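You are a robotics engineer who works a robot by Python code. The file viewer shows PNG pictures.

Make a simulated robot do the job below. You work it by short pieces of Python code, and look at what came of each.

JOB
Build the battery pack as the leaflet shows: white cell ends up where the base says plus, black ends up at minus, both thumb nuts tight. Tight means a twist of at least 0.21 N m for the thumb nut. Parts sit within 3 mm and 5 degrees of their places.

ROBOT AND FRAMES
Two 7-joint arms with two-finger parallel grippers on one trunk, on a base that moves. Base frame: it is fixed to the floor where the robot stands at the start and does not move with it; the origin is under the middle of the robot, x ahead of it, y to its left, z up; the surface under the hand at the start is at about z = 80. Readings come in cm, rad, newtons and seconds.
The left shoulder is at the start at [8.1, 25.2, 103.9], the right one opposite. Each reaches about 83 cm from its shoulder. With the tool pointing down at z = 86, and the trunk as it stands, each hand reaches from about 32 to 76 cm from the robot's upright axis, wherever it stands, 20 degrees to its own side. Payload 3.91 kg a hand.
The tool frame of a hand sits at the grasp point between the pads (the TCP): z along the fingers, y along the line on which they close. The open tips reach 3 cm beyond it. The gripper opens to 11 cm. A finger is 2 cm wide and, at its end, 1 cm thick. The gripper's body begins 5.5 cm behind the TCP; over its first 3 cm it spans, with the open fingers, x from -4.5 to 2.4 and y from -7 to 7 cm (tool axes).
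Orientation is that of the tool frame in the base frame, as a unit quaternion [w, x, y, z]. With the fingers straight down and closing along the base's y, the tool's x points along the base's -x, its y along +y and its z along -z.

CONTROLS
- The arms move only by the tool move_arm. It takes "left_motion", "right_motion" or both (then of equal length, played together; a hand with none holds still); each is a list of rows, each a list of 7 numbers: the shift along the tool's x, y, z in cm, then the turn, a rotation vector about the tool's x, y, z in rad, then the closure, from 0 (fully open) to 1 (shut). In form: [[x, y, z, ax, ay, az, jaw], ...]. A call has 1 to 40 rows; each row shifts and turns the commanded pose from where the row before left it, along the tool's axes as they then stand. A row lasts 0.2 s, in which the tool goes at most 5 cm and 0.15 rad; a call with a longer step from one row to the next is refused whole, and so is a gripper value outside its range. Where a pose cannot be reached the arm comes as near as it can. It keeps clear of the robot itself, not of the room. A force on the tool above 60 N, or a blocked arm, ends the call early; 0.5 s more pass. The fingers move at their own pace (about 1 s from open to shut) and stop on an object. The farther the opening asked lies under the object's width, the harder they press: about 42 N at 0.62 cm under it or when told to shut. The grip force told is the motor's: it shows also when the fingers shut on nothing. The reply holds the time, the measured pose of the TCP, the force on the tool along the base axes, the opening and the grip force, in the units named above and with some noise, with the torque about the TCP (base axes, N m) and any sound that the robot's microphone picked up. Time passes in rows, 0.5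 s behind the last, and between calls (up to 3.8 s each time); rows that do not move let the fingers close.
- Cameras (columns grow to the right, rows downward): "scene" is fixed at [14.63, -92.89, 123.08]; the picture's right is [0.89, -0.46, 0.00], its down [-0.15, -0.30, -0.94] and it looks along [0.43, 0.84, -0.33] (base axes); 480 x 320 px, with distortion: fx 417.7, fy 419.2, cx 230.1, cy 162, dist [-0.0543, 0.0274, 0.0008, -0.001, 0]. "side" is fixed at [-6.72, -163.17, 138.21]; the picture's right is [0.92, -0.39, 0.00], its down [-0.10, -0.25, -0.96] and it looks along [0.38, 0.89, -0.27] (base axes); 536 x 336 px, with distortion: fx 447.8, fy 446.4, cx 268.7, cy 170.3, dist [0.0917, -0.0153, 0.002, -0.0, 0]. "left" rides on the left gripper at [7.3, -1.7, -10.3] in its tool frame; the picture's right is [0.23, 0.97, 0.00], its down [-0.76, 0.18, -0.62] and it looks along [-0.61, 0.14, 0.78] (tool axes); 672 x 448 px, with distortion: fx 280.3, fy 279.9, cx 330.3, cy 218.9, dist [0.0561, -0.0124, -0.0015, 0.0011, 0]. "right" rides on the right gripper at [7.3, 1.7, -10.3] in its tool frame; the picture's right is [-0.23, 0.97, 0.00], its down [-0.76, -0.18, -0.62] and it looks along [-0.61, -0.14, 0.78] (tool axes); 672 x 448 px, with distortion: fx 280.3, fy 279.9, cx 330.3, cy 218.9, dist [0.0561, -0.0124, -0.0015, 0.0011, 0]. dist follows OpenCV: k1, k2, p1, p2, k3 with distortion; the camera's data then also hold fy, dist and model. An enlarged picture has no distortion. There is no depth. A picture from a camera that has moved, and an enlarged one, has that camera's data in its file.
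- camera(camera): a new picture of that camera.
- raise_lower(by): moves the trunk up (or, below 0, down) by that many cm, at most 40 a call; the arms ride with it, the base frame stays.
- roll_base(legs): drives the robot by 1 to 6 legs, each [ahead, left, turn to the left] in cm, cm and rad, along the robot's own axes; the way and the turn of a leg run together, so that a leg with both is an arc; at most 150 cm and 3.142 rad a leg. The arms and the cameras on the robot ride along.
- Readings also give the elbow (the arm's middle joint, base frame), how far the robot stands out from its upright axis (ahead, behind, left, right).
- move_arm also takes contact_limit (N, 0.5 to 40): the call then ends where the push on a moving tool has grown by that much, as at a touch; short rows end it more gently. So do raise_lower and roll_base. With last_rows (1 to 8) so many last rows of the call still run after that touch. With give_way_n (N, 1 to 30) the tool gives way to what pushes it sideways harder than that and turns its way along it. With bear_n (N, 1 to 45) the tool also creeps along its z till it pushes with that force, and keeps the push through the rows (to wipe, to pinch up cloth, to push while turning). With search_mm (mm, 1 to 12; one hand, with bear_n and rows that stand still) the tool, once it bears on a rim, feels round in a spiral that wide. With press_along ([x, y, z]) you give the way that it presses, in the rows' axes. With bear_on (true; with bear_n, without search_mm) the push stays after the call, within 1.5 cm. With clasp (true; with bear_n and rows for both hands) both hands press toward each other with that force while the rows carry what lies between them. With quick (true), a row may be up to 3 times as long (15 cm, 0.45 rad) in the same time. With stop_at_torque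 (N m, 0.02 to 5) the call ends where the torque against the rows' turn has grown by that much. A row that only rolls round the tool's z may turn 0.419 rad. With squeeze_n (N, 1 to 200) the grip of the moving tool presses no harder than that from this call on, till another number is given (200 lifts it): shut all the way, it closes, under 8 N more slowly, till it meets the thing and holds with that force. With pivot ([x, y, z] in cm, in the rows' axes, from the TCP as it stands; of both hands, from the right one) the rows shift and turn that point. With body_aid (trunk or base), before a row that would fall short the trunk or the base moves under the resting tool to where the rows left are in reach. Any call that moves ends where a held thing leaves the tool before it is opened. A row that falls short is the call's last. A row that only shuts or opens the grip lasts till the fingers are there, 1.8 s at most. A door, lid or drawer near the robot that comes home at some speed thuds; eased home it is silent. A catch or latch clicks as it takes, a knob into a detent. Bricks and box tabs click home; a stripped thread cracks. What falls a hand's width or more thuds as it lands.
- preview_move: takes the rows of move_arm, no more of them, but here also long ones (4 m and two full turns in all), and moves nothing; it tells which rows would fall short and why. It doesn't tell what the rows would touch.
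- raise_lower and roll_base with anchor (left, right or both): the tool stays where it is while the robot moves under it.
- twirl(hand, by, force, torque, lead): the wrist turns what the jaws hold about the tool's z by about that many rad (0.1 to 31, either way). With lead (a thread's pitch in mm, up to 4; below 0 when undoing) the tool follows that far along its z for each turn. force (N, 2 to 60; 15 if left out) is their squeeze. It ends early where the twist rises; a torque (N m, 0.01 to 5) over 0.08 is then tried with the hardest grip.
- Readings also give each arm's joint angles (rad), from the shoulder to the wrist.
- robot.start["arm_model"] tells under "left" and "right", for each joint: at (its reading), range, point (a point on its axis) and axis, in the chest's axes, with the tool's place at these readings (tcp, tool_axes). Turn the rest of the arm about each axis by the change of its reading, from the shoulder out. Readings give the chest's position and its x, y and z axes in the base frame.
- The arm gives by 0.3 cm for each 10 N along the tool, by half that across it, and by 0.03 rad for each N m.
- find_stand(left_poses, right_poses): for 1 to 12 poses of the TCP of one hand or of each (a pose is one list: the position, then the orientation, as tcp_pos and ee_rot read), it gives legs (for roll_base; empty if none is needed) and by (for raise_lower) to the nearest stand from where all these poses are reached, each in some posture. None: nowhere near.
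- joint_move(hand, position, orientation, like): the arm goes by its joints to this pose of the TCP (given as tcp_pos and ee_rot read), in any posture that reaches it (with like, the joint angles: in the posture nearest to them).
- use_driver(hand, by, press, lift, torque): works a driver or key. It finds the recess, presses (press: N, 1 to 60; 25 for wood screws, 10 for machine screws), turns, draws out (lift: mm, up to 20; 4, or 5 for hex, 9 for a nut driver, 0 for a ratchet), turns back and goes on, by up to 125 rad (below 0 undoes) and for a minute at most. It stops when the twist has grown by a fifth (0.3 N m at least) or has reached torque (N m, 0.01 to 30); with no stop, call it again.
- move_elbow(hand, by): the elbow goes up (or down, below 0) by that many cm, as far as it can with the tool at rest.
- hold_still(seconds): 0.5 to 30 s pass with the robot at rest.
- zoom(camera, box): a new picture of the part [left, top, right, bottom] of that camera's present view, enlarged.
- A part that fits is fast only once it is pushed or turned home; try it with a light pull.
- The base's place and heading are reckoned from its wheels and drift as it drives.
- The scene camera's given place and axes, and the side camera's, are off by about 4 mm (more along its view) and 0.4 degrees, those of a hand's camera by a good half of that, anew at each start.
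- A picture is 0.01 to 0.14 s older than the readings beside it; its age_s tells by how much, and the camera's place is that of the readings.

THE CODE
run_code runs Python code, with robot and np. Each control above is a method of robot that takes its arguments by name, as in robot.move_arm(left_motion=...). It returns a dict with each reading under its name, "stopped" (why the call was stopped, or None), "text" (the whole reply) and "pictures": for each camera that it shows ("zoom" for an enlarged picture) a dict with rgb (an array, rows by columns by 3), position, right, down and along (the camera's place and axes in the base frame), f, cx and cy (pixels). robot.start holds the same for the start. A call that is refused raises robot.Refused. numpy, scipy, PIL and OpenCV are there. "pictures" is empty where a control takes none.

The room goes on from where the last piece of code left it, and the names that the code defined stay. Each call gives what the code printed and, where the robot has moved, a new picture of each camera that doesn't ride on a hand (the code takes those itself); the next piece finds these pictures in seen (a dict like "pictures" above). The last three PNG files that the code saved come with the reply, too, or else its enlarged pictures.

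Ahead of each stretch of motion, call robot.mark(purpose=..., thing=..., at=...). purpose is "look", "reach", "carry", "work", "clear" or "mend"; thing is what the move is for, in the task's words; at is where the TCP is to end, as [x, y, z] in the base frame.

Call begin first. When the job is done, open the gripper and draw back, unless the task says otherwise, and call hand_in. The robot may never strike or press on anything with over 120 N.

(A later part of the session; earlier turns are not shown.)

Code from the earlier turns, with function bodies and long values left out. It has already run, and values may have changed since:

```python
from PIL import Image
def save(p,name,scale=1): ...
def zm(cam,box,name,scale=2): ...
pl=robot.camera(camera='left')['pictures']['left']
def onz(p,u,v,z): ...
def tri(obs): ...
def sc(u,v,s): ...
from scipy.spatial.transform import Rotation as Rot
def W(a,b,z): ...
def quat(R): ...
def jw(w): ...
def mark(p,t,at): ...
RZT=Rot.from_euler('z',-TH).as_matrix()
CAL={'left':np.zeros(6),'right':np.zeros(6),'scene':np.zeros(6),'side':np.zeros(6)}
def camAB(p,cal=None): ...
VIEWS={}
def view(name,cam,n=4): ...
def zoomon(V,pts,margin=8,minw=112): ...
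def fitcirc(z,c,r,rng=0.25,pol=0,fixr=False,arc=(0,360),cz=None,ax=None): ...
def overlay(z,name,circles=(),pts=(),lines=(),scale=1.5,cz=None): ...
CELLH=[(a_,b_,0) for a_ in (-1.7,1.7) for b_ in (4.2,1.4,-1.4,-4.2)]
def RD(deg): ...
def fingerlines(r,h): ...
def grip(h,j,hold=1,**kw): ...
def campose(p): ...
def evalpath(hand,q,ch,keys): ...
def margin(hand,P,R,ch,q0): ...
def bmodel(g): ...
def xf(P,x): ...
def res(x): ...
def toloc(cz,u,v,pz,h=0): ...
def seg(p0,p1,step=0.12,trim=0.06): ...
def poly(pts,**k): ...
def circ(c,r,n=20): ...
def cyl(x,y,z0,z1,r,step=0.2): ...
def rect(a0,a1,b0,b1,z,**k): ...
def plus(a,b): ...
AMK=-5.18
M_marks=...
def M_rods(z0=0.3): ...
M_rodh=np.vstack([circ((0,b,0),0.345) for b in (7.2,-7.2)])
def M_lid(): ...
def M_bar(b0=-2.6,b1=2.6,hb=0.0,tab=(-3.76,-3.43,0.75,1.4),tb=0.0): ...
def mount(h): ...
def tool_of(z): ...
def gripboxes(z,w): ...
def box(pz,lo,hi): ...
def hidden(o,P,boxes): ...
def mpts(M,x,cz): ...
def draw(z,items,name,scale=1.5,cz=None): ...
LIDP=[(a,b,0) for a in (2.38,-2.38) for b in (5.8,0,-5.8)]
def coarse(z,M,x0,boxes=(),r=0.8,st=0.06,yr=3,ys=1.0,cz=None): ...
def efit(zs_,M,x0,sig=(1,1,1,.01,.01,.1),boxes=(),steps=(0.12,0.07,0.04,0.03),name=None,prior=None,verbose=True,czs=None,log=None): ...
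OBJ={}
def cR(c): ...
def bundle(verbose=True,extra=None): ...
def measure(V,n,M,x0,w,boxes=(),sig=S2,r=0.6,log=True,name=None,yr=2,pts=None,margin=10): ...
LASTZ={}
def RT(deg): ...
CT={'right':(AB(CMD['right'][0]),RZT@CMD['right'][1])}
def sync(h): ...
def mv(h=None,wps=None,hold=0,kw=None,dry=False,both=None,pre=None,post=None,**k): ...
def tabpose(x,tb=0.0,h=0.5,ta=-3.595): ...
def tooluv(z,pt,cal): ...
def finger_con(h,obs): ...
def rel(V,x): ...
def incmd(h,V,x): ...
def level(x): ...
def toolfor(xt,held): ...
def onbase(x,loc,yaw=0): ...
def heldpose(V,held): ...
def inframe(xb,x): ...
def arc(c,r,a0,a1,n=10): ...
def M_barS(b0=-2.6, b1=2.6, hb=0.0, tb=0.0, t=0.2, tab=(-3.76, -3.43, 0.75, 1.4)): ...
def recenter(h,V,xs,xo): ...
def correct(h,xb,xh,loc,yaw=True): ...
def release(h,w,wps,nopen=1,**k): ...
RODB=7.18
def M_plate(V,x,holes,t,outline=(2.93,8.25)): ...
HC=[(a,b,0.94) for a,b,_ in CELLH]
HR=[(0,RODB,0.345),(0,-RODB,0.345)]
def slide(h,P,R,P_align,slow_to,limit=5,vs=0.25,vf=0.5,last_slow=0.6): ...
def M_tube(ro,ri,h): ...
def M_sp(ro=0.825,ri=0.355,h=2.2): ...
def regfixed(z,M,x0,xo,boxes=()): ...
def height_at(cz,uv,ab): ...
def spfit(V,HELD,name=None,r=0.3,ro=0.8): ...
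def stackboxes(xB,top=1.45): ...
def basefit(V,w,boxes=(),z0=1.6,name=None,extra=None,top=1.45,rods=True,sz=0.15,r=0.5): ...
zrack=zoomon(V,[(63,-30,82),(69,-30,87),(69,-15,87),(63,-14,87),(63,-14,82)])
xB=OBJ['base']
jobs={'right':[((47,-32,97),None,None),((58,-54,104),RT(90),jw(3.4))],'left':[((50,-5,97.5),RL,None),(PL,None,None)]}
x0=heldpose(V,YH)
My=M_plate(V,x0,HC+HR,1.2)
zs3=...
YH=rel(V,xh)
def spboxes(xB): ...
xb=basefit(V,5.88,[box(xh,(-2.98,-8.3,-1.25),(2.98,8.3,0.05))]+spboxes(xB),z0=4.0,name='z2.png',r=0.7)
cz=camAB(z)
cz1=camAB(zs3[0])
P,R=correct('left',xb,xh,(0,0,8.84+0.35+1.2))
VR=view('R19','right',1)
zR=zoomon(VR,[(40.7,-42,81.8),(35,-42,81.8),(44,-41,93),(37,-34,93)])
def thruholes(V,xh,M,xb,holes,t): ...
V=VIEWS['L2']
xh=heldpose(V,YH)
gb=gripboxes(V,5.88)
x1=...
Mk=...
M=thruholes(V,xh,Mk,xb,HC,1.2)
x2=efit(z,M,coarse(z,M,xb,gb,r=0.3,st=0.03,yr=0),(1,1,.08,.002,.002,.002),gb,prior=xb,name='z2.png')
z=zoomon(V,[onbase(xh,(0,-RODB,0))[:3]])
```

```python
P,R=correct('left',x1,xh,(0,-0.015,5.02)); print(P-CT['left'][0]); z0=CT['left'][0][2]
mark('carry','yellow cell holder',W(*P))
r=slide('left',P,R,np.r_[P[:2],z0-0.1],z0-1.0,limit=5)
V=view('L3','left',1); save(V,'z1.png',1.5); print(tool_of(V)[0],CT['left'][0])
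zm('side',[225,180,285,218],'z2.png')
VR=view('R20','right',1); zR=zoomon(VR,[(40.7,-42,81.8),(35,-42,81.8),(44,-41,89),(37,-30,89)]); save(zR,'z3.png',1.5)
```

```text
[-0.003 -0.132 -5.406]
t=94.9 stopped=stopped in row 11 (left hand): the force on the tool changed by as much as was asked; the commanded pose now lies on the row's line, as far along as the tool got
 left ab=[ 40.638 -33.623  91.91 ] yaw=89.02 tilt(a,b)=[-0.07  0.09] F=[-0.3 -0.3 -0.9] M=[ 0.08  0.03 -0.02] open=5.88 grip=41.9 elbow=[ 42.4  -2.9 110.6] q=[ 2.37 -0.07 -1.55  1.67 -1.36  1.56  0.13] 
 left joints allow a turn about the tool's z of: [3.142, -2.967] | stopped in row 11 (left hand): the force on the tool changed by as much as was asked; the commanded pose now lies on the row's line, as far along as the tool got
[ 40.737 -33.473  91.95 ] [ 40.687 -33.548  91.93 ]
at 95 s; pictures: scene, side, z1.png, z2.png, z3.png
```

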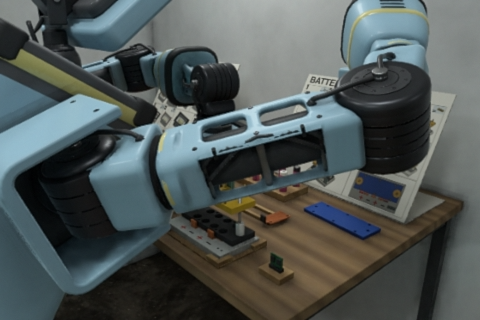

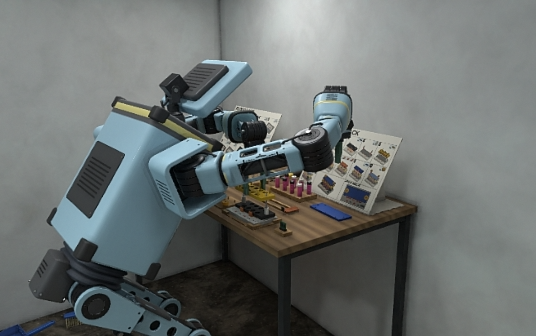

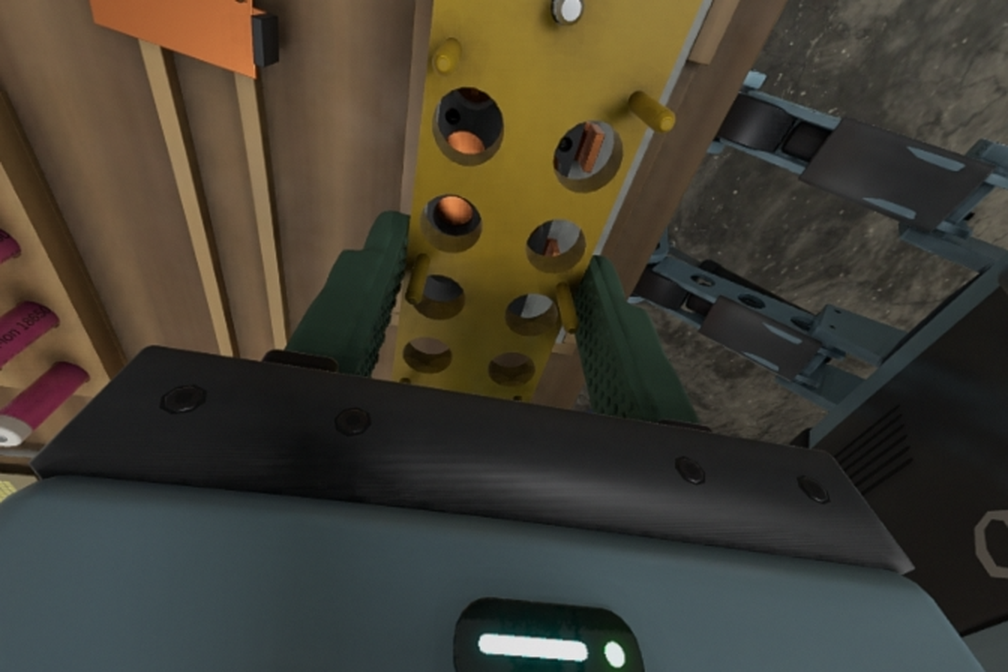

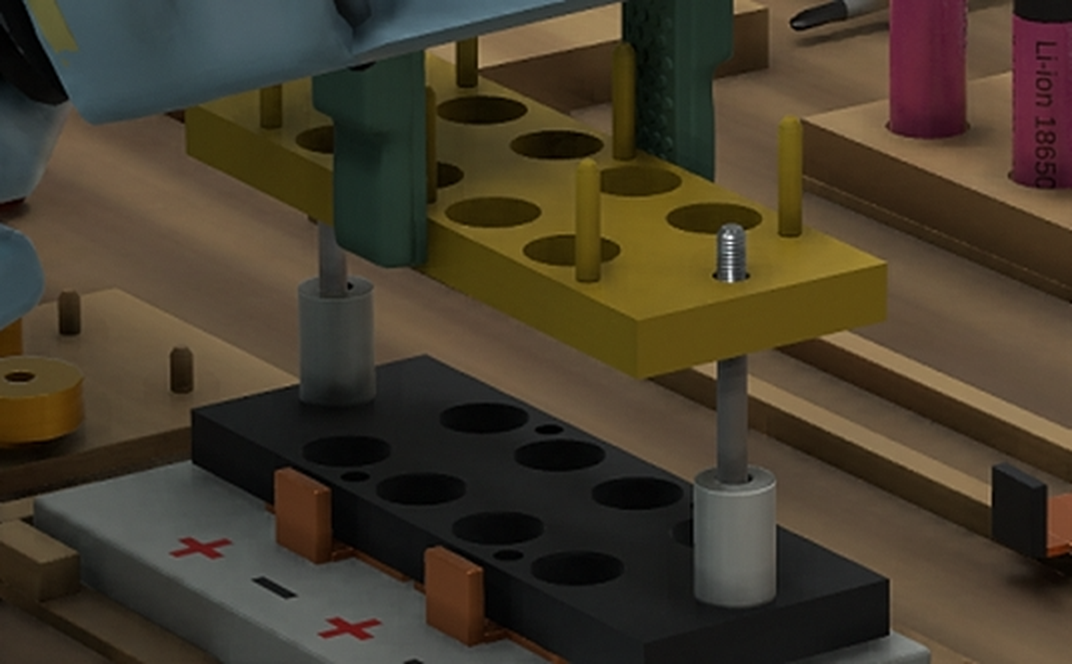

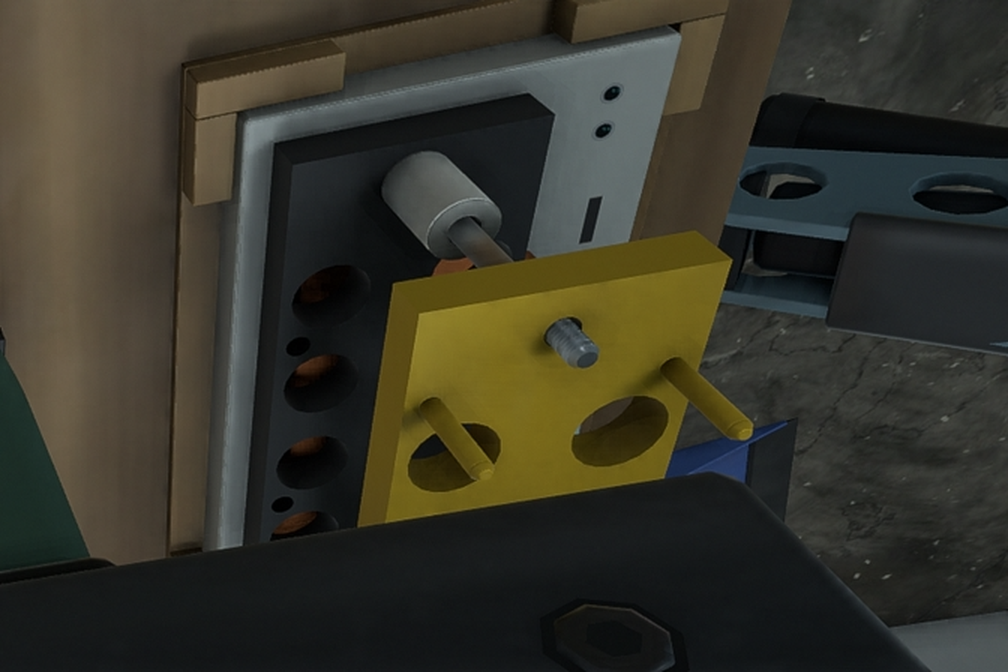

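```python
V=VIEWS['L3']; gb=gripboxes(V,5.88); x0=heldpose(V,YH); My=M_plate(V,x0,HC+HR,1.2)
zs3=[zoomon(V,[onbase(x0,p)[:3] for p in ((3,-7.5,0),(-3,-7.5,0),(3,-1,0),(-3,-1,0))]),zoomon(V,[onbase(x0,p)[:3] for p in ((3,-2,0),(-3,-2,0),(3,5,0),(-3,5,0))])]
xh=efit(zs3,My,x0,(1,1,1,.02,.02,.1),gb); print(rel(V,xh)[0],YH[0])
z=zoomon(V,[onbase(xh,(0,-RODB,0))[:3]]); f_=fitcirc(z,onbase(xh,(0,-RODB,0.8))[:3],0.2,rng=0.08); print('rod tip in plate frame',inframe(xh,np.r_[f_['c'],0,0,0])[0],f_['r']); overlay(z,'z1.png',circles=[(f_['c'],f_['r']),(onbase(xh,(0,-RODB,0))[:3],0.35)])
VR=VIEWS['R20']; bx=gripboxes(VR,3.4); xB=OBJ['base']
xy=onbase(xB,(0,0,8.05)); M=M_plate(VR,xy,HC+HR,1.2); M=np.vstack([M,seg((-2.93,-8.25,-1.2),(2.93,-8.25,-1.2)),seg((2.93,-8.25,-1.2),(2.93,0,-1.2))])
xy=efit(zR,M,coarse(zR,M,xy,bx,r=0.6,yr=1,ys=0.5),(1,1,.2,.005,.005,.1),bx,prior=xy)
bx2=bx+[box(xy,(-2.98,-8.3,-1.25),(2.98,8.3,0.05))]; Mk=np.vstack([circ((a,b,1.4),0.29) for a in (2.38,-2.38) for b in (2.8,-2.8)]+[circ((a,b,1.4),0.94,40) for a,b,_ in CELLH]+[rect(-2.93,2.93,-8.25,8.25,1.4),M_marks])
xk=efit(zR,Mk,coarse(zR,Mk,xB,bx2,r=0.6,yr=1,ys=0.5),(1,1,.2,.005,.005,.1),bx2,prior=xB); print(inframe(xk,xy)); draw(zR,[(M,xy,bx),(Mk,xk,bx2)],'z2.png')
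zm('side',[232,180,262,200],'z3.png')
```

```text
fit pos [ 40.789 -33.468  90.094] rot [ 0.6   0.18 -1.16] n 757 inl 577 sd [0.003 0.007 0.011] [0.1  0.15 0.05]
[-0.004 -0.054  1.856] [ 0.    -0.052  1.843]
rod tip in plate frame [-0.015 -7.15   0.8  ] 0.2009035942935202
 fit pos [ 40.914 -33.563  89.932] rot [ 0.42  0.05 -1.13] n 208 inl 172 sd [0.033 0.038 0.051] [0.21 0.19 0.17]
 fit pos [ 40.844 -33.574  81.901] rot [ 0.01  0.29 -0.65] n 351 inl 263 sd [0.022 0.034 0.038] [0.15 0.13 0.1 ]
(array([0.029, 0.013, 8.032]), array([ 0.41 , -0.239, -0.481]))
at 95 s; pictures: z1.png, z2.png, z3.png
```

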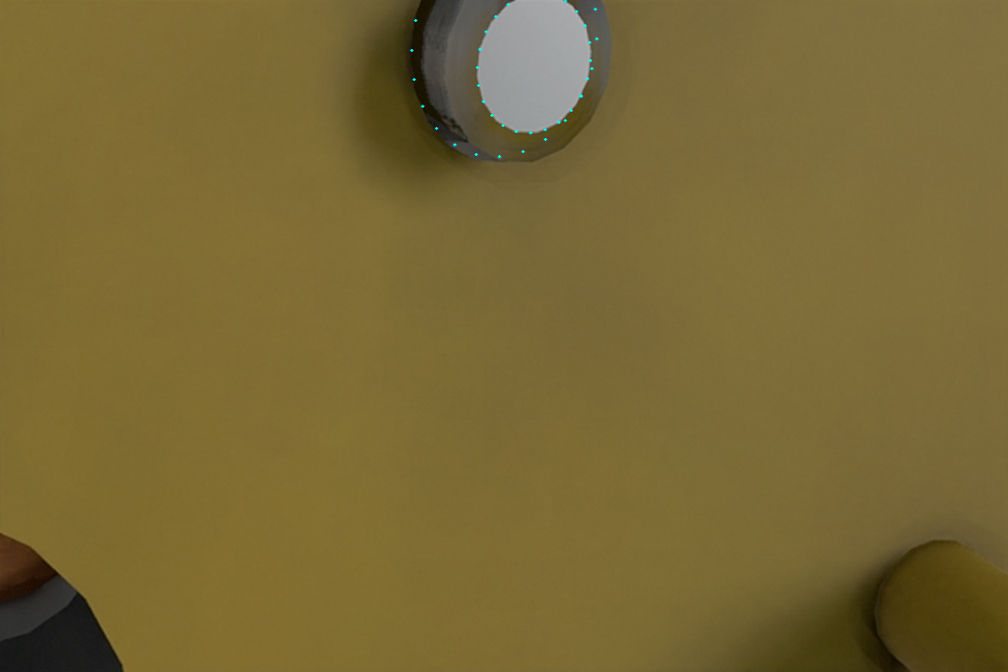

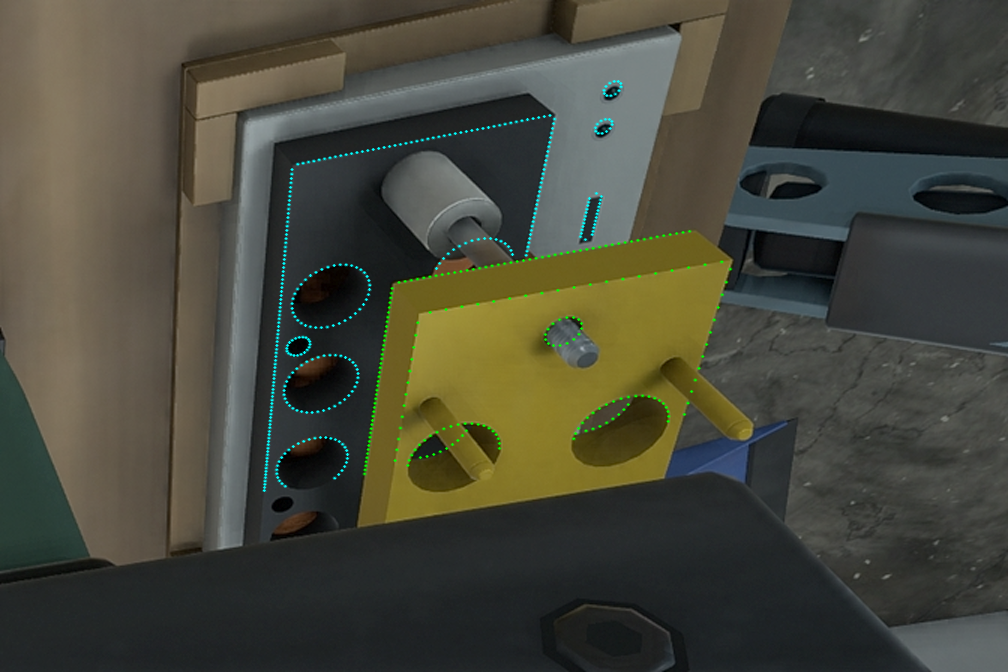

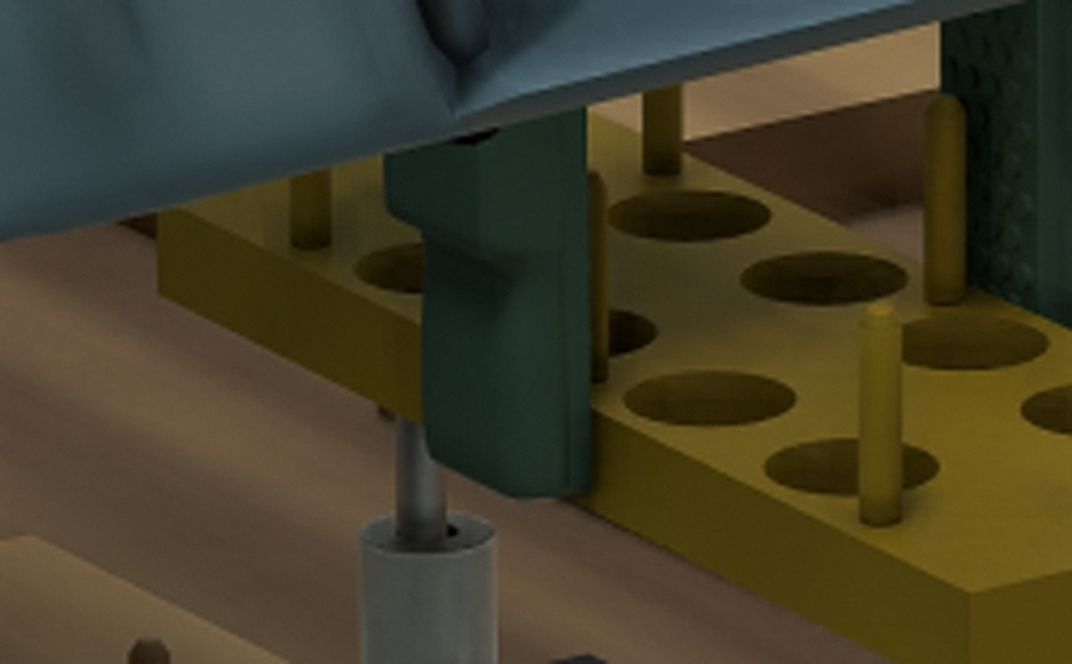

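```python
P0,R0=CT['left']; Rn=Rot.from_euler('z',np.radians(0.48)).as_matrix()@R0; P1=P0+np.array([-0.07,0.0,0.0]); P=P1+[0,0,-(8.08-5.0)]
mark('carry','yellow cell holder',W(*P))
r=slide('left',P,Rn,P1,P0[2]-0.5,limit=6,vs=0.15)
V=view('L4','left',1); save(V,'z1.png',1.5); print(tool_of(V)[0],CT['left'][0])
zm('side',[225,180,285,218],'z2.png')
```

```text
t=97.8 stopped=None
 left ab=[ 40.712 -33.569  88.93 ] yaw=89.59 tilt(a,b)=[-0.02 -0.16] F=[ 0.2 -0.6  0.7] M=[-0.13  0.01  0.01] open=5.88 grip=42.1 elbow=[ 42.5  -3.2 109. ] q=[ 2.32 -0.06 -1.59  1.69 -1.41  1.52  0.16] 
 left joints allow a turn about the tool's z of: [3.142, -2.967]
[ 40.659 -33.748  88.978] [ 40.617 -33.548  88.85 ]
at 98 s; pictures: scene, side, z1.png, z2.png
```

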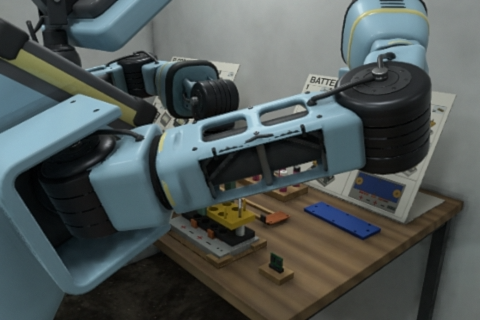

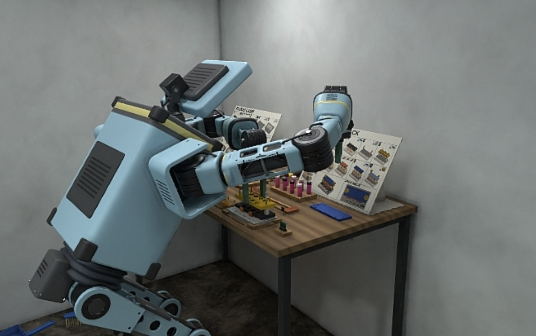

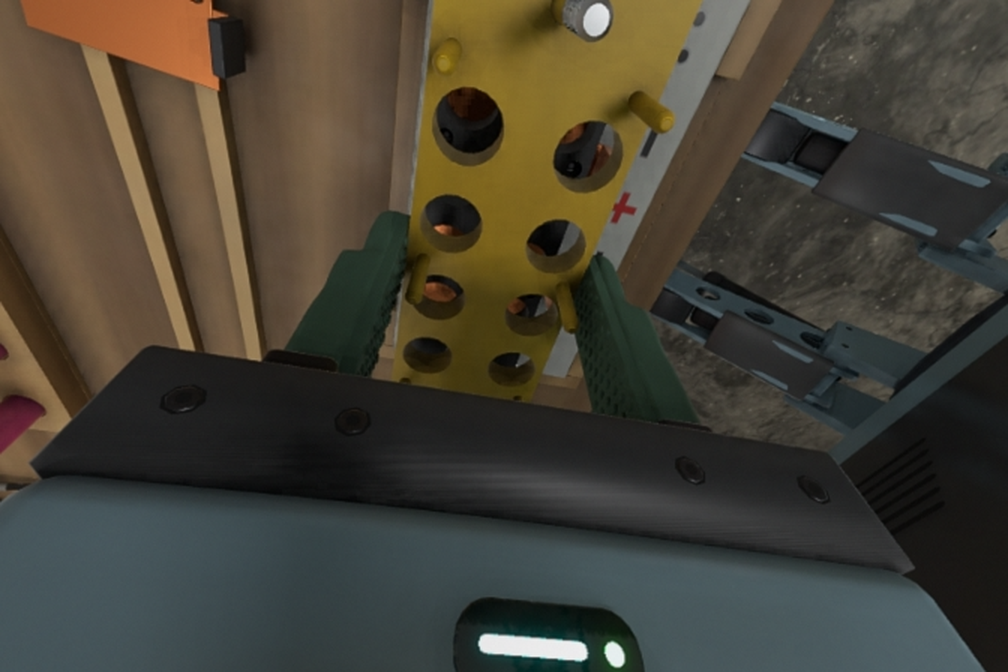

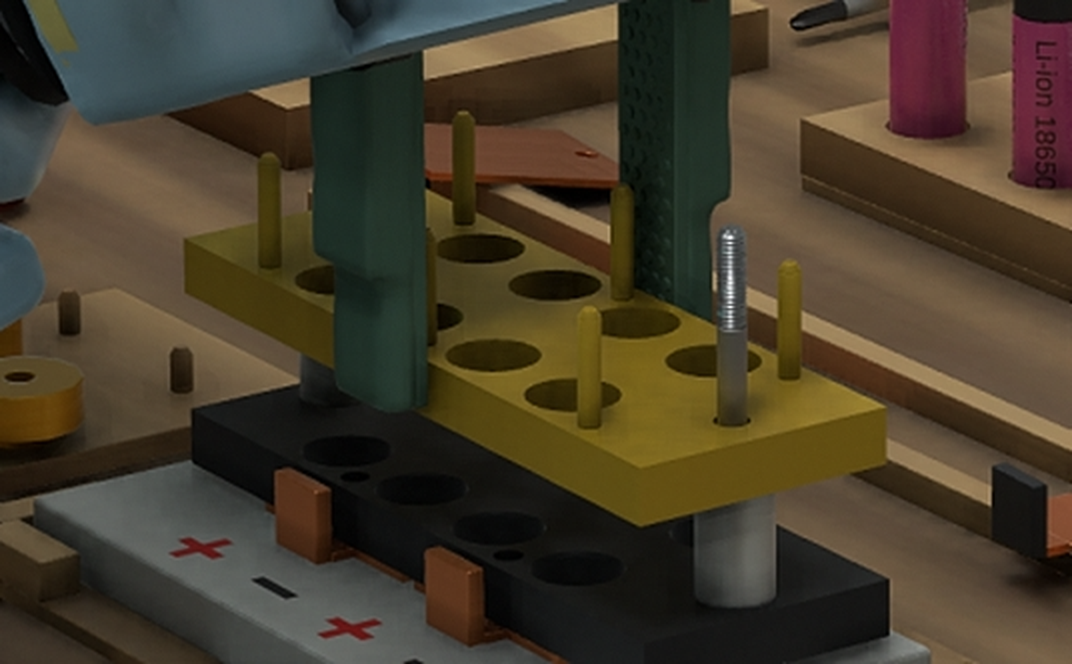

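```python
zz=dict(robot.zoom(camera='scene',box=[180,140,310,230])['pictures']['zoom']); zz['cam']='scene'; cs=camAB(zz); cr=camAB(zrack); cl=camAB(VIEWS['L1'])
SC={'F0w':(470,120),'F1k':(559,151),'F2k':(653,185),'F3w':(755,221),'B0k':(564,93),'B1w':(652,123),'B2w':(747,155),'B3k':(848,189)}
RK={'F2k':(159,352),'F1k':(311,494),'F0w':(432,608),'B1w':(159,522),'B0k':(293,631)}
LK={'F3w':(21,180),'F2k':(68,277),'F1k':(102,351),'B1w':None,'B0k':None}
CELL={}
for k in RK:
    X,e=tri([(cs,*sc(*SC[k],2)),(cr,*sc(*RK[k],1.5))]); print(k,X,e); CELL[k]=X
for k in ('F3w','F2k','F1k'):
    X,e=tri([(cs,*sc(*SC[k],2)),(cl,*sc(*LK[k],1.5))]); print(k,X,e)
for k in SC: print(k,onz(cs,*sc(*SC[k],2),np.mean([c[2] for c in CELL.values()])))
print('rack top',tri([(cs,*sc(390,241,2)),(cr,*sc(616,521,1.5))]))
Image.fromarray(np.zeros((8,8,3),np.uint8)).save('z1.png')
```

```text
F2k [ 64.72  -24.856  86.988] [0.063, 0.063]
F1k [ 64.722 -20.131  87.017] [0.072, 0.072]
F0w [ 64.704 -15.423  87.043] [0.049, 0.049]
B1w [ 69.478 -20.186  87.032] [0.104, 0.104]
B0k [ 69.581 -15.397  87.009] [0.118, 0.118]
F3w [ 64.687 -29.787  87.096] [0.05, 0.05]
F2k [ 64.74  -24.992  87.074] [0.073, 0.073]
F1k [ 65.019 -19.947  86.948] [0.033, 0.033]
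F0w [ 64.851 -15.319  87.018]
F1k [ 64.87  -20.052  87.018]
F2k [ 64.793 -24.842  87.018]
F3w [ 64.781 -29.643  87.018]
B0k [ 69.829 -15.252  87.018]
B1w [ 69.75  -20.01   87.018]
B2w [ 69.703 -24.805  87.018]
B3k [ 69.657 -29.585  87.018]
rack top (array([ 62.574, -13.235,  82.103]), [0.12, 0.12])
at 98 s; pictures: z1.png
```

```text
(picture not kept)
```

```python
CELL={k:np.array([64.72 if k[0]=='F' else 69.52,-15.4-4.76*int(k[1]),87.0]) for k in SC}
c=CELL['B1w']; mv('left',[((45,-30,96),None,None),(c+[0,0,4.2],RT(90),None),(c+[0,0,1.7],None,None),(c+[0,0,4.5],None,None),(c+[-4.8,4.8,9],None,None),((42.4,-29,98),None,None)],dry=True,v=5)
c=CELL['B2w']; mv('right',[(c+[-5,-5,7],RT(90),None),(c+[0,0,4.2],RT(90),None),(c+[0,0,1.7],None,None),(c+[0,0,4.5],None,None),(c+[-4.8,-4.8,9],None,None),((42.4,-34.6,98),None,None)],dry=True,v=5)
P0=CT['left'][0]; c=CELL['F0w']
mark('clear','yellow cell holder',W(*(P0+[0,0,5.5])))
r=release('left',7.0,[(P0+[0,0,5.5],None,None)],v=2.8)
mark('reach','white-end cell',W(*(c+[0,0,1.7])))
r=mv('left',[((50,-27,95.5),None,None),(c+[0,0,7.5],RT(90),jw(3.2)),(c+[0,0,4.2],None,None)],v=3.8)
V=view('L5','left',1); Pt,Rt=tool_of(V); print(Pt,CT['left'][0]); save(V,'z1.png',1.5)
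L=fingerlines({'left_tcp_pos':W(*Pt),'left_ee_rot':quat(RZT.T@Rt),'left_opening':r['left_opening']},'left')
zA=zoomon(V,np.vstack(L+[[c]])); overlay(zA,'z2.png',lines=L)
zm('scene',[170,180,270,247],'z3.png')
```

```text
17 every row is in reach
16 right hand would fall short: row 8, 14, 15, 16 (row 8: the arm would meet the other arm; short by 1.0 cm and 0.0 rad; no clear posture reaches the last pose from here; it does with the base 7.1 cm ahead and 7.1 to the left; with body_aid the robot looks for a place from which the rows are in reach)
t=99.1 stopped=None
 left ab=[ 40.55  -33.562  94.4  ] yaw=89.59 tilt(a,b)=[0.25 0.05] F=[-1.1 -0.5  0. ] M=[0.   0.02 0.02] open=6.95 grip=0.0 elbow=[ 42.   -2.8 111.7] q=[ 2.4  -0.07 -1.51  1.65 -1.33  1.6   0.14] 
 left joints allow a turn about the tool's z of: [3.142, -2.967]
t=101.7 stopped=None
 left ab=[ 64.613 -15.482  91.29 ] yaw=90.07 tilt(a,b)=[0.25 0.05] F=[-0.5 -0.7  0.2] M=[-0.02  0.    0.02] open=3.28 grip=0.0 elbow=[ 42.8   6.4 108.2] q=[ 2.29  0.21 -1.59  1.11 -1.46  1.63 -0.68] 
 left joints allow a turn about the tool's z of: [2.269, -3.665]
[ 64.607 -15.443  91.24 ] [ 64.72 -15.4   91.2 ]
at 102 s; pictures: scene, side, z1.png, z2.png, z3.png
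```

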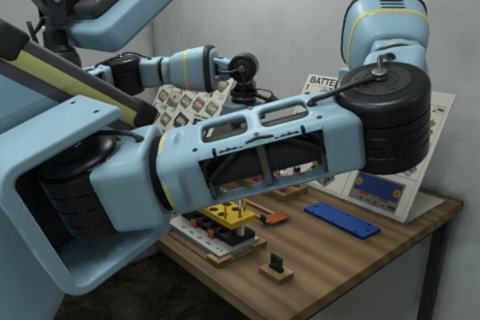

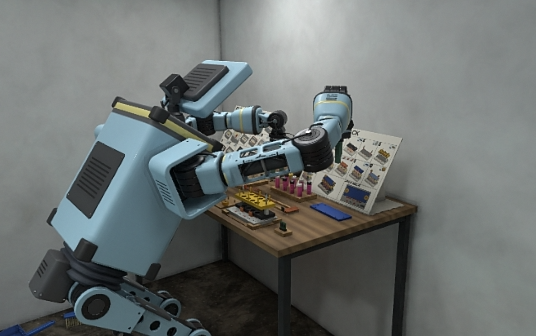

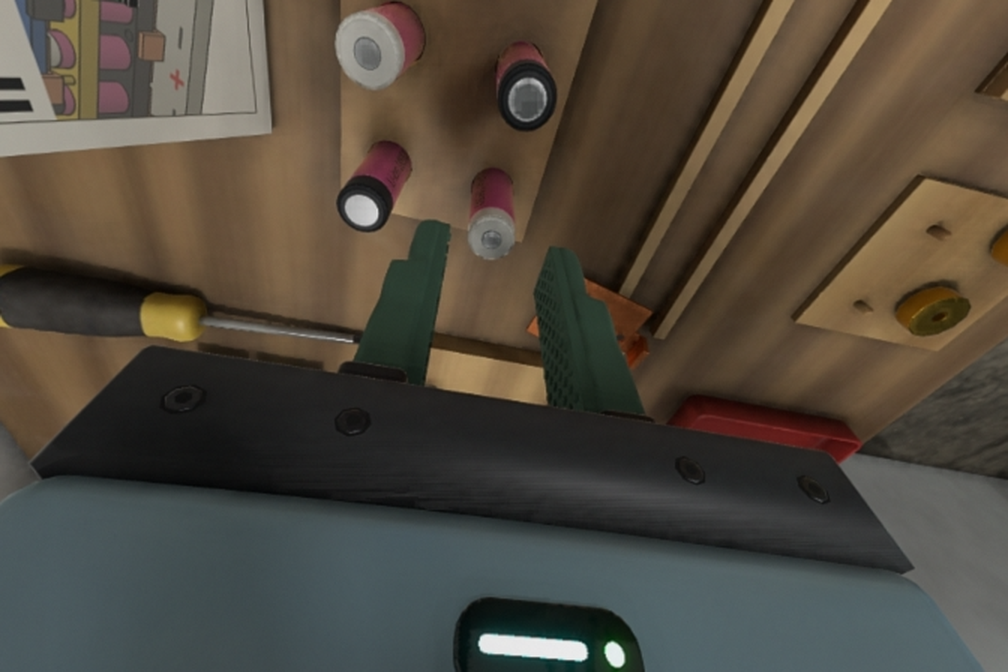

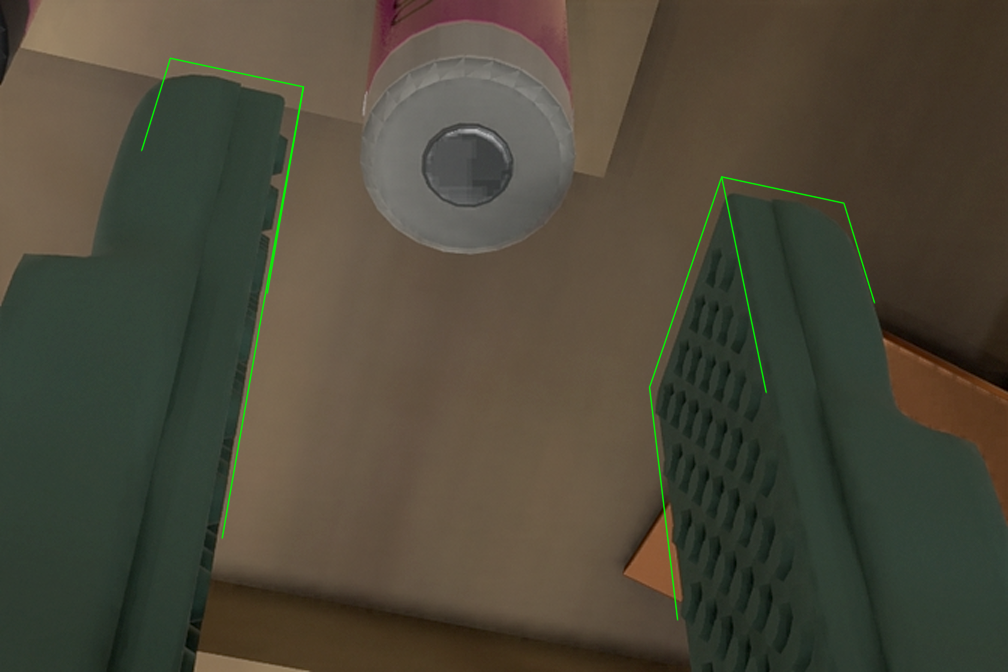

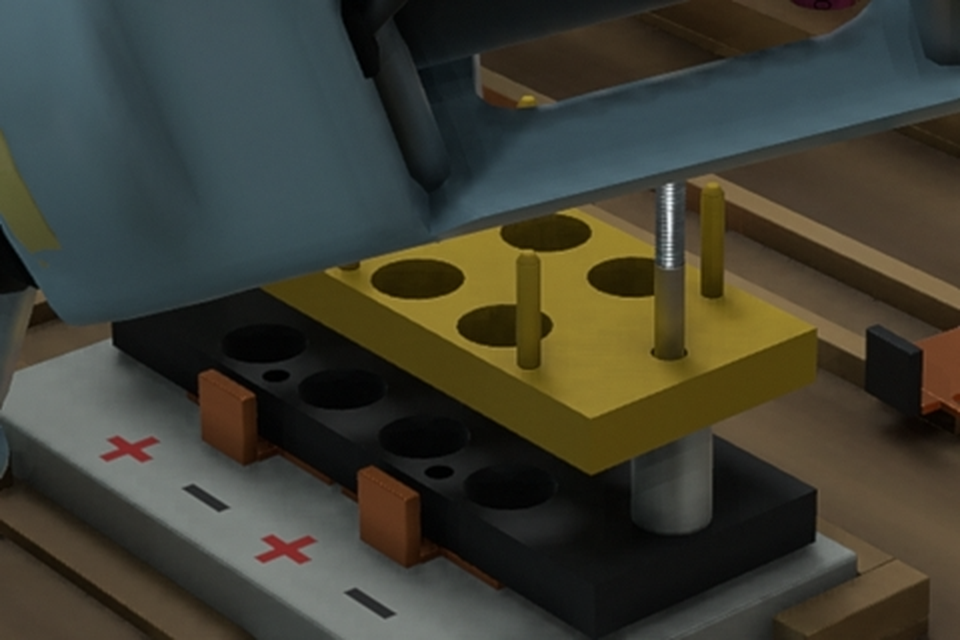

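```python
V=VIEWS['L5']; pl_=dict(pl); pl_['cam']='left'
ff=finger_con('left',[(zA,1.5,3.28,(285,96),(730,194)),(pl_,1.5,10.98,(329,197),(654,268))]); print(ff(CAL['left'])); bundle(False); print(CAL['left'],ff(CAL['left']))
RC=0.915
def M_cell(V,x,white,z0=-4.6,bottom=False):
    o=Rot.from_rotvec(x[3:6]).inv().apply(camAB(V)['position']-x[:3]); az=np.degrees(np.arctan2(o[1],o[0]))
    L=[cyl(0,0,z0,-0.25,RC,0.12),circ((0,0,0.0),0.385 if white else 0.59,24),arc((0,0,-0.09),RC-0.02,az+105,az+255,18),arc((0,0,-0.95),RC,az-65,az+65,16)]
    if bottom: L+=[arc((0,0,-6.5+0.95),RC,az-65,az+65,16),arc((0,0,-6.41),RC-0.02,az-60,az+60,16)]
    return np.vstack(L)
for i,k in enumerate(('F0w','B0k','F1k','B1w')):
    x0=np.r_[CELL[k],0,0,0]; x=measure(V,k,M_cell(V,x0,k[2]=='w'),x0,3.28,sig=(1,1,.3,.02,.02,.001),yr=0,log=False,name='z%d.png'%(i+1) if i<3 else None,margin=14)
    f_=fitcirc(LASTZ[k],x[:3],0.385 if k[2]=='w' else 0.59,rng=0.08); print('    disc',f_['c']-x[:3],f_['r'])
```

```text
[ 1.272 -1.288  0.055 -2.039  3.353 -0.606 -0.632 -2.326]
[ 0.029 -0.091  0.185 -0.006  0.001 -0.001] [-0.118  0.029 -0.215 -0.42   0.407  0.303  0.158 -0.401]
 fit pos [ 64.765 -15.542  86.992] rot [-0.55 -0.13  0.  ] n 121 inl 118 sd [0.01  0.039 0.071] [0.7  0.22 0.06]
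    disc [-0.     0.005  0.   ] 0.38100992754332197
 fit pos [ 69.49  -15.539  86.927] rot [-0.71  0.12 -0.  ] n 130 inl 123 sd [0.018 0.035 0.065] [0.73 0.38 0.06]
    disc [0.006 0.003 0.   ] 0.5763450255641093
 fit pos [ 64.723 -20.241  86.97 ] rot [-0.92  0.12 -0.  ] n 128 inl 110 sd [0.011 0.017 0.081] [0.46 0.32 0.06]
    disc [-0.002  0.001  0.   ] 0.5640723221789965
 fit pos [ 69.421 -20.303  87.085] rot [-0.77  0.88 -0.  ] n 122 inl 120 sd [0.02  0.015 0.074] [0.33 0.43 0.06]
    disc [0.003 0.003 0.   ] 0.37976424867255354
at 102 s; pictures: z1.png, z2.png, z3.png
```

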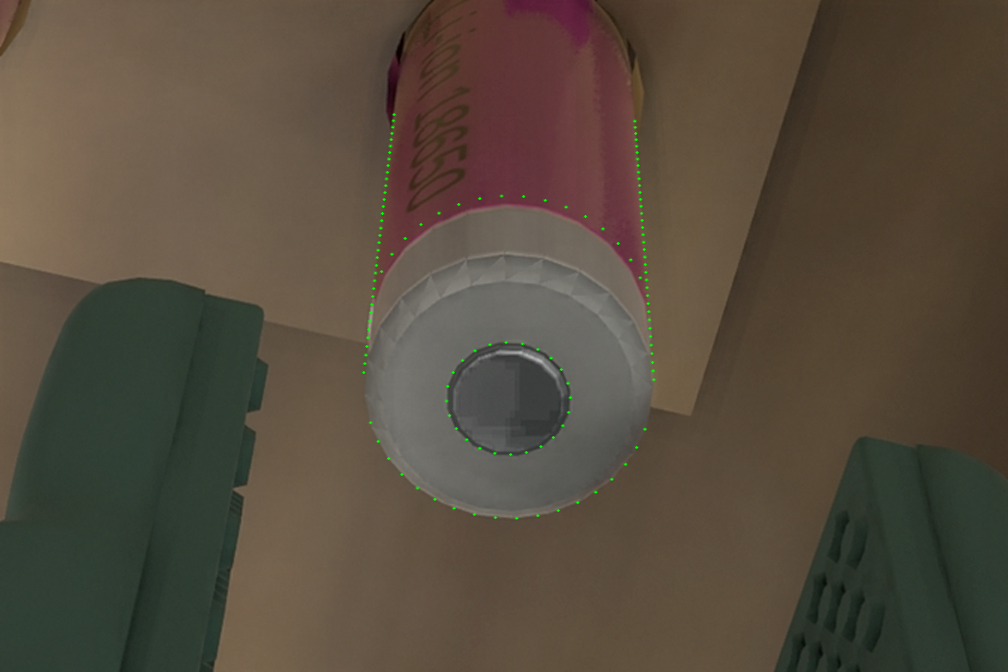

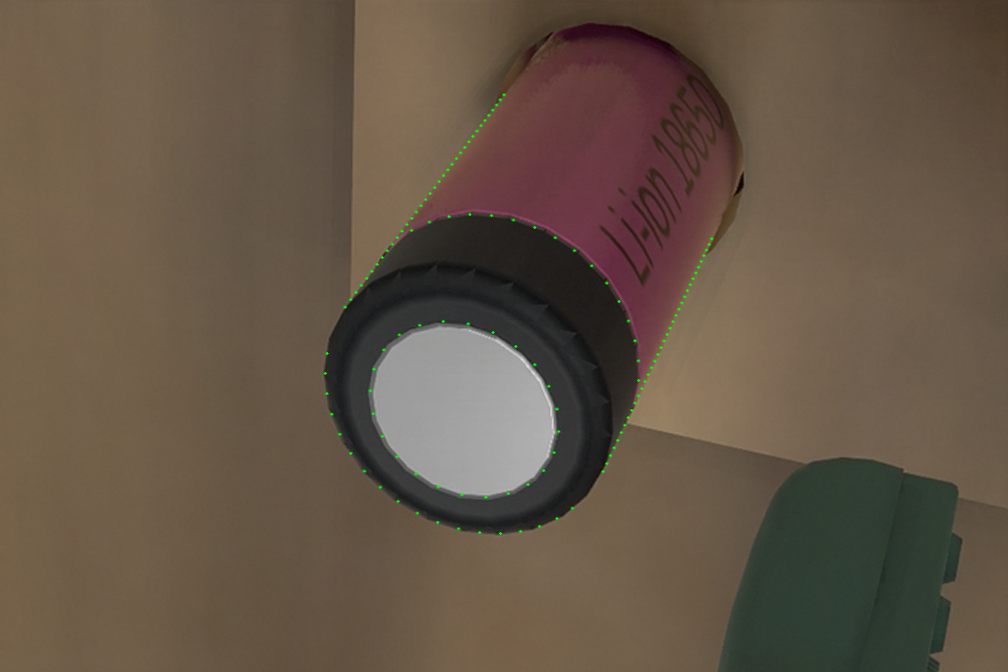

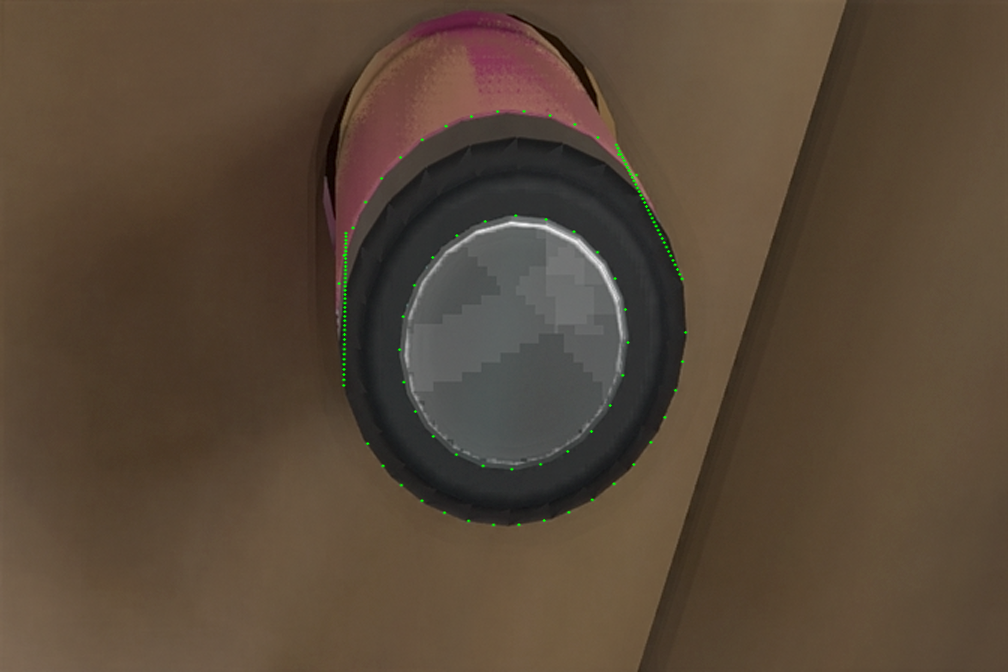

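```python
def M_cell(V,x,white,z0=-4.6,bottom=False):
    o=Rot.from_rotvec(x[3:6]).inv().apply(camAB(V)['position']-x[:3]); az=np.degrees(np.arctan2(o[1],o[0]))
    L=[cyl(0,0,z0,-0.25,RC,0.12),circ((0,0,0.0),0.38 if white else 0.575,24),arc((0,0,-0.09),RC-0.02,az+105,az+255,18),arc((0,0,-0.8 if white else -0.97),RC,az-65,az+65,16)]
    if bottom: L+=[arc((0,0,-6.5+(0.97 if white else 0.8)),RC,az-65,az+65,16),arc((0,0,-6.41),RC-0.02,az-60,az+60,16)]
    return np.vstack(L)
PLACED={}
def cellboxes(xB): return [box(xB,(a-.95,b-.95,5),(a+.95,b+.95,6.75)) for a,b in PLACED]
def pinboxes(xB): return [box(xB,(a-.3,b-.3,5),(a+.3,b+.3,7.35)) for a,b,_ in LIDP]+[box(xB,(-.35,b-.35,5),(.35,b+.35,8.9)) for b in (RODB,-RODB)]
def cell_look(h,k,name='z1.png'):
    V=view('%s_%s'%(h[0],k),h,1); x0=np.r_[CELL[k],0,0,0]
    x=measure(V,k,M_cell(V,x0,k[2]=='w'),x0,3.3,sig=(1,1,.15,.01,.01,.001),yr=0,log=False,name=name,margin=14)
    d=x[:3]-tool_of(V)[0]; print('cell from tool',d); return d
def cell_take(h,k,d,hole,via=None,off=None):
    off=(0.15*np.sign(hole[1]) if abs(hole[1])<2 else 0.0) if off is None else off
    nm=('white' if k[2]=='w' else 'black')+'-end cell'
    P=CT[h][0]+d+[0,off,1.7]; mark('reach',nm,W(*P))
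    r=mv(h,[(P+[0,0,1.5],None,None),(P,None,None)],v=1.0,hold=1,post=1.0,blend=0.5)
    if not 1.5<r[h+'_opening']<2.0: print('GRIP?'); return
    xB=OBJ['base']; held=(np.array([off,0,1.7]),RT(90).T)
    Pt,Rt=toolfor(onbase(xB,(hole[0],hole[1],5.55+6.5)),held); Pt=Pt+BIAS[h]; zt=xB[2]+8.1+6.5+1.7
    wp=[(P+[0,0,3.2],None,None)]+([(P+np.array(via),None,None)] if via is not None else [])
    if k[0]=='B' and via is None: wp+=[(P+[-0.8,0,7.6],None,None)]
    wp+=[(np.r_[xB[0]+9,Pt[1],zt],Rt,None),(np.r_[Pt[:2],zt],None,None),(Pt,None,None)]
    mark('carry',nm,W(Pt[0],Pt[1],xB[2]+6.7+1.7))
    mv(h,wp,v=3.4,blend=1.2)
    return cell_check(h,k,hole,held)
def cell_check(h,k,hole,held):
    V=view('%s_%s_h'%(h[0],k),h,1); Pt,Rt=tool_of(V); xB=OBJ['base']; x0=heldpose(V,held); x0[5]=0; print(Pt-CT[h][0])
    xh=measure(V,'held',M_cell(V,x0,k[2]=='w',z0=-6.2,bottom=True),x0,1.9,sig=(1,.03,.15,.02,.02,.001),yr=0,r=0.25,log=False); print('in hand',rel(V,xh)[0])
    bx=gripboxes(V,1.9)+[box(xh,(-.95,-.95,-6.55),(.95,.95,0.05))]+cellboxes(xB)+pinboxes(xB); xy=onbase(xB,(0,0,5.0))
    My=M_plate(V,xy,[c for c in HC if (c[0],c[1]) not in PLACED],1.2)
    z=zoomon(V,[onbase(xy,(a,hole[1]+b,0))[:3] for a in (3.2,-3.2) for b in (-4.5,3.5)])
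    xy=efit(z,My,coarse(z,My,xy,bx,r=0.6,yr=0),(1,1,.15,.003,.003,.01),bx,prior=xy)
    o=inframe(xy,onbase(xh,(0,0,-6.5)))[0]-[hole[0],hole[1],0]; tl=inframe(xy,xh)[1]
    print('bottom from hole',o,'tilt',tl[:2].round(2))
    draw(LASTZ['held'],[(M_cell(V,xh,k[2]=='w',z0=-6.2,bottom=True),xh,gripboxes(V,1.9)),(My,xy,bx)],'z2.png'); draw(z,[(My,xy,bx)],'z3.png')
    return dict(o=o,tl=tl,xy=xy,xh=xh,V=V,k=k,hole=hole)
BIAS={'left':np.array([0,-0.2,0.05]),'right':np.array([0,-0.2,0])}
d=cell_look('left','F0w'); C=cell_take('left','F0w',d,(-1.7,4.2))
```

```text
fit pos [ 64.767 -15.549  87.002] rot [-0.16 -0.02  0.  ] n 130 inl 128 sd [0.009 0.03  0.06 ] [0.47 0.19 0.06]
cell from tool [ 0.16  -0.106 -4.238]
t=103.1 stopped=None
 left ab=[ 64.869 -15.53   88.73 ] yaw=90.07 tilt(a,b)=[0.11 0.23] F=[-0.5 -0.3  0.1] M=[ 0.02 -0.04 -0.05] open=1.67 grip=42.2 elbow=[ 43.    6.5 106.7] q=[ 2.26  0.21 -1.61  1.11 -1.48  1.6  -0.68] 
 left joints allow a turn about the tool's z of: [2.269, -3.665]
t=106.1 stopped=None
 left ab=[ 39.004 -29.274  95.63 ] yaw=89.50 tilt(a,b)=[0.25 0.05] F=[ 0.1  0.2 -0.2] M=[-0.02  0.    0.01] open=1.67 grip=41.3 elbow=[ 42.3   1.1 112.6] q=[ 2.43  0.06 -1.48  1.83 -1.29  1.61  0.2 ] 
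 left joints allow a turn about the tool's z of: [3.142, -2.967]
[-0.215  0.01   0.019]
 fit pos [ 38.845 -29.218  93.823] rot [0.4  0.21 0.  ] n 142 inl 129 sd [0.01  0.025 0.041] [0.16 0.14 0.06]
in hand [ 0.018 -0.029  1.793]
 fit pos [ 40.476 -33.474  86.792] rot [-0.04 -0.02 -0.62] n 285 inl 233 sd [0.005 0.008 0.027] [0.15 0.15 0.08]
bottom from hole [-0.     0.083  0.534] tilt [0.43 0.23]
at 106 s; pictures: scene, side, z1.png, z2.png, z3.png
```

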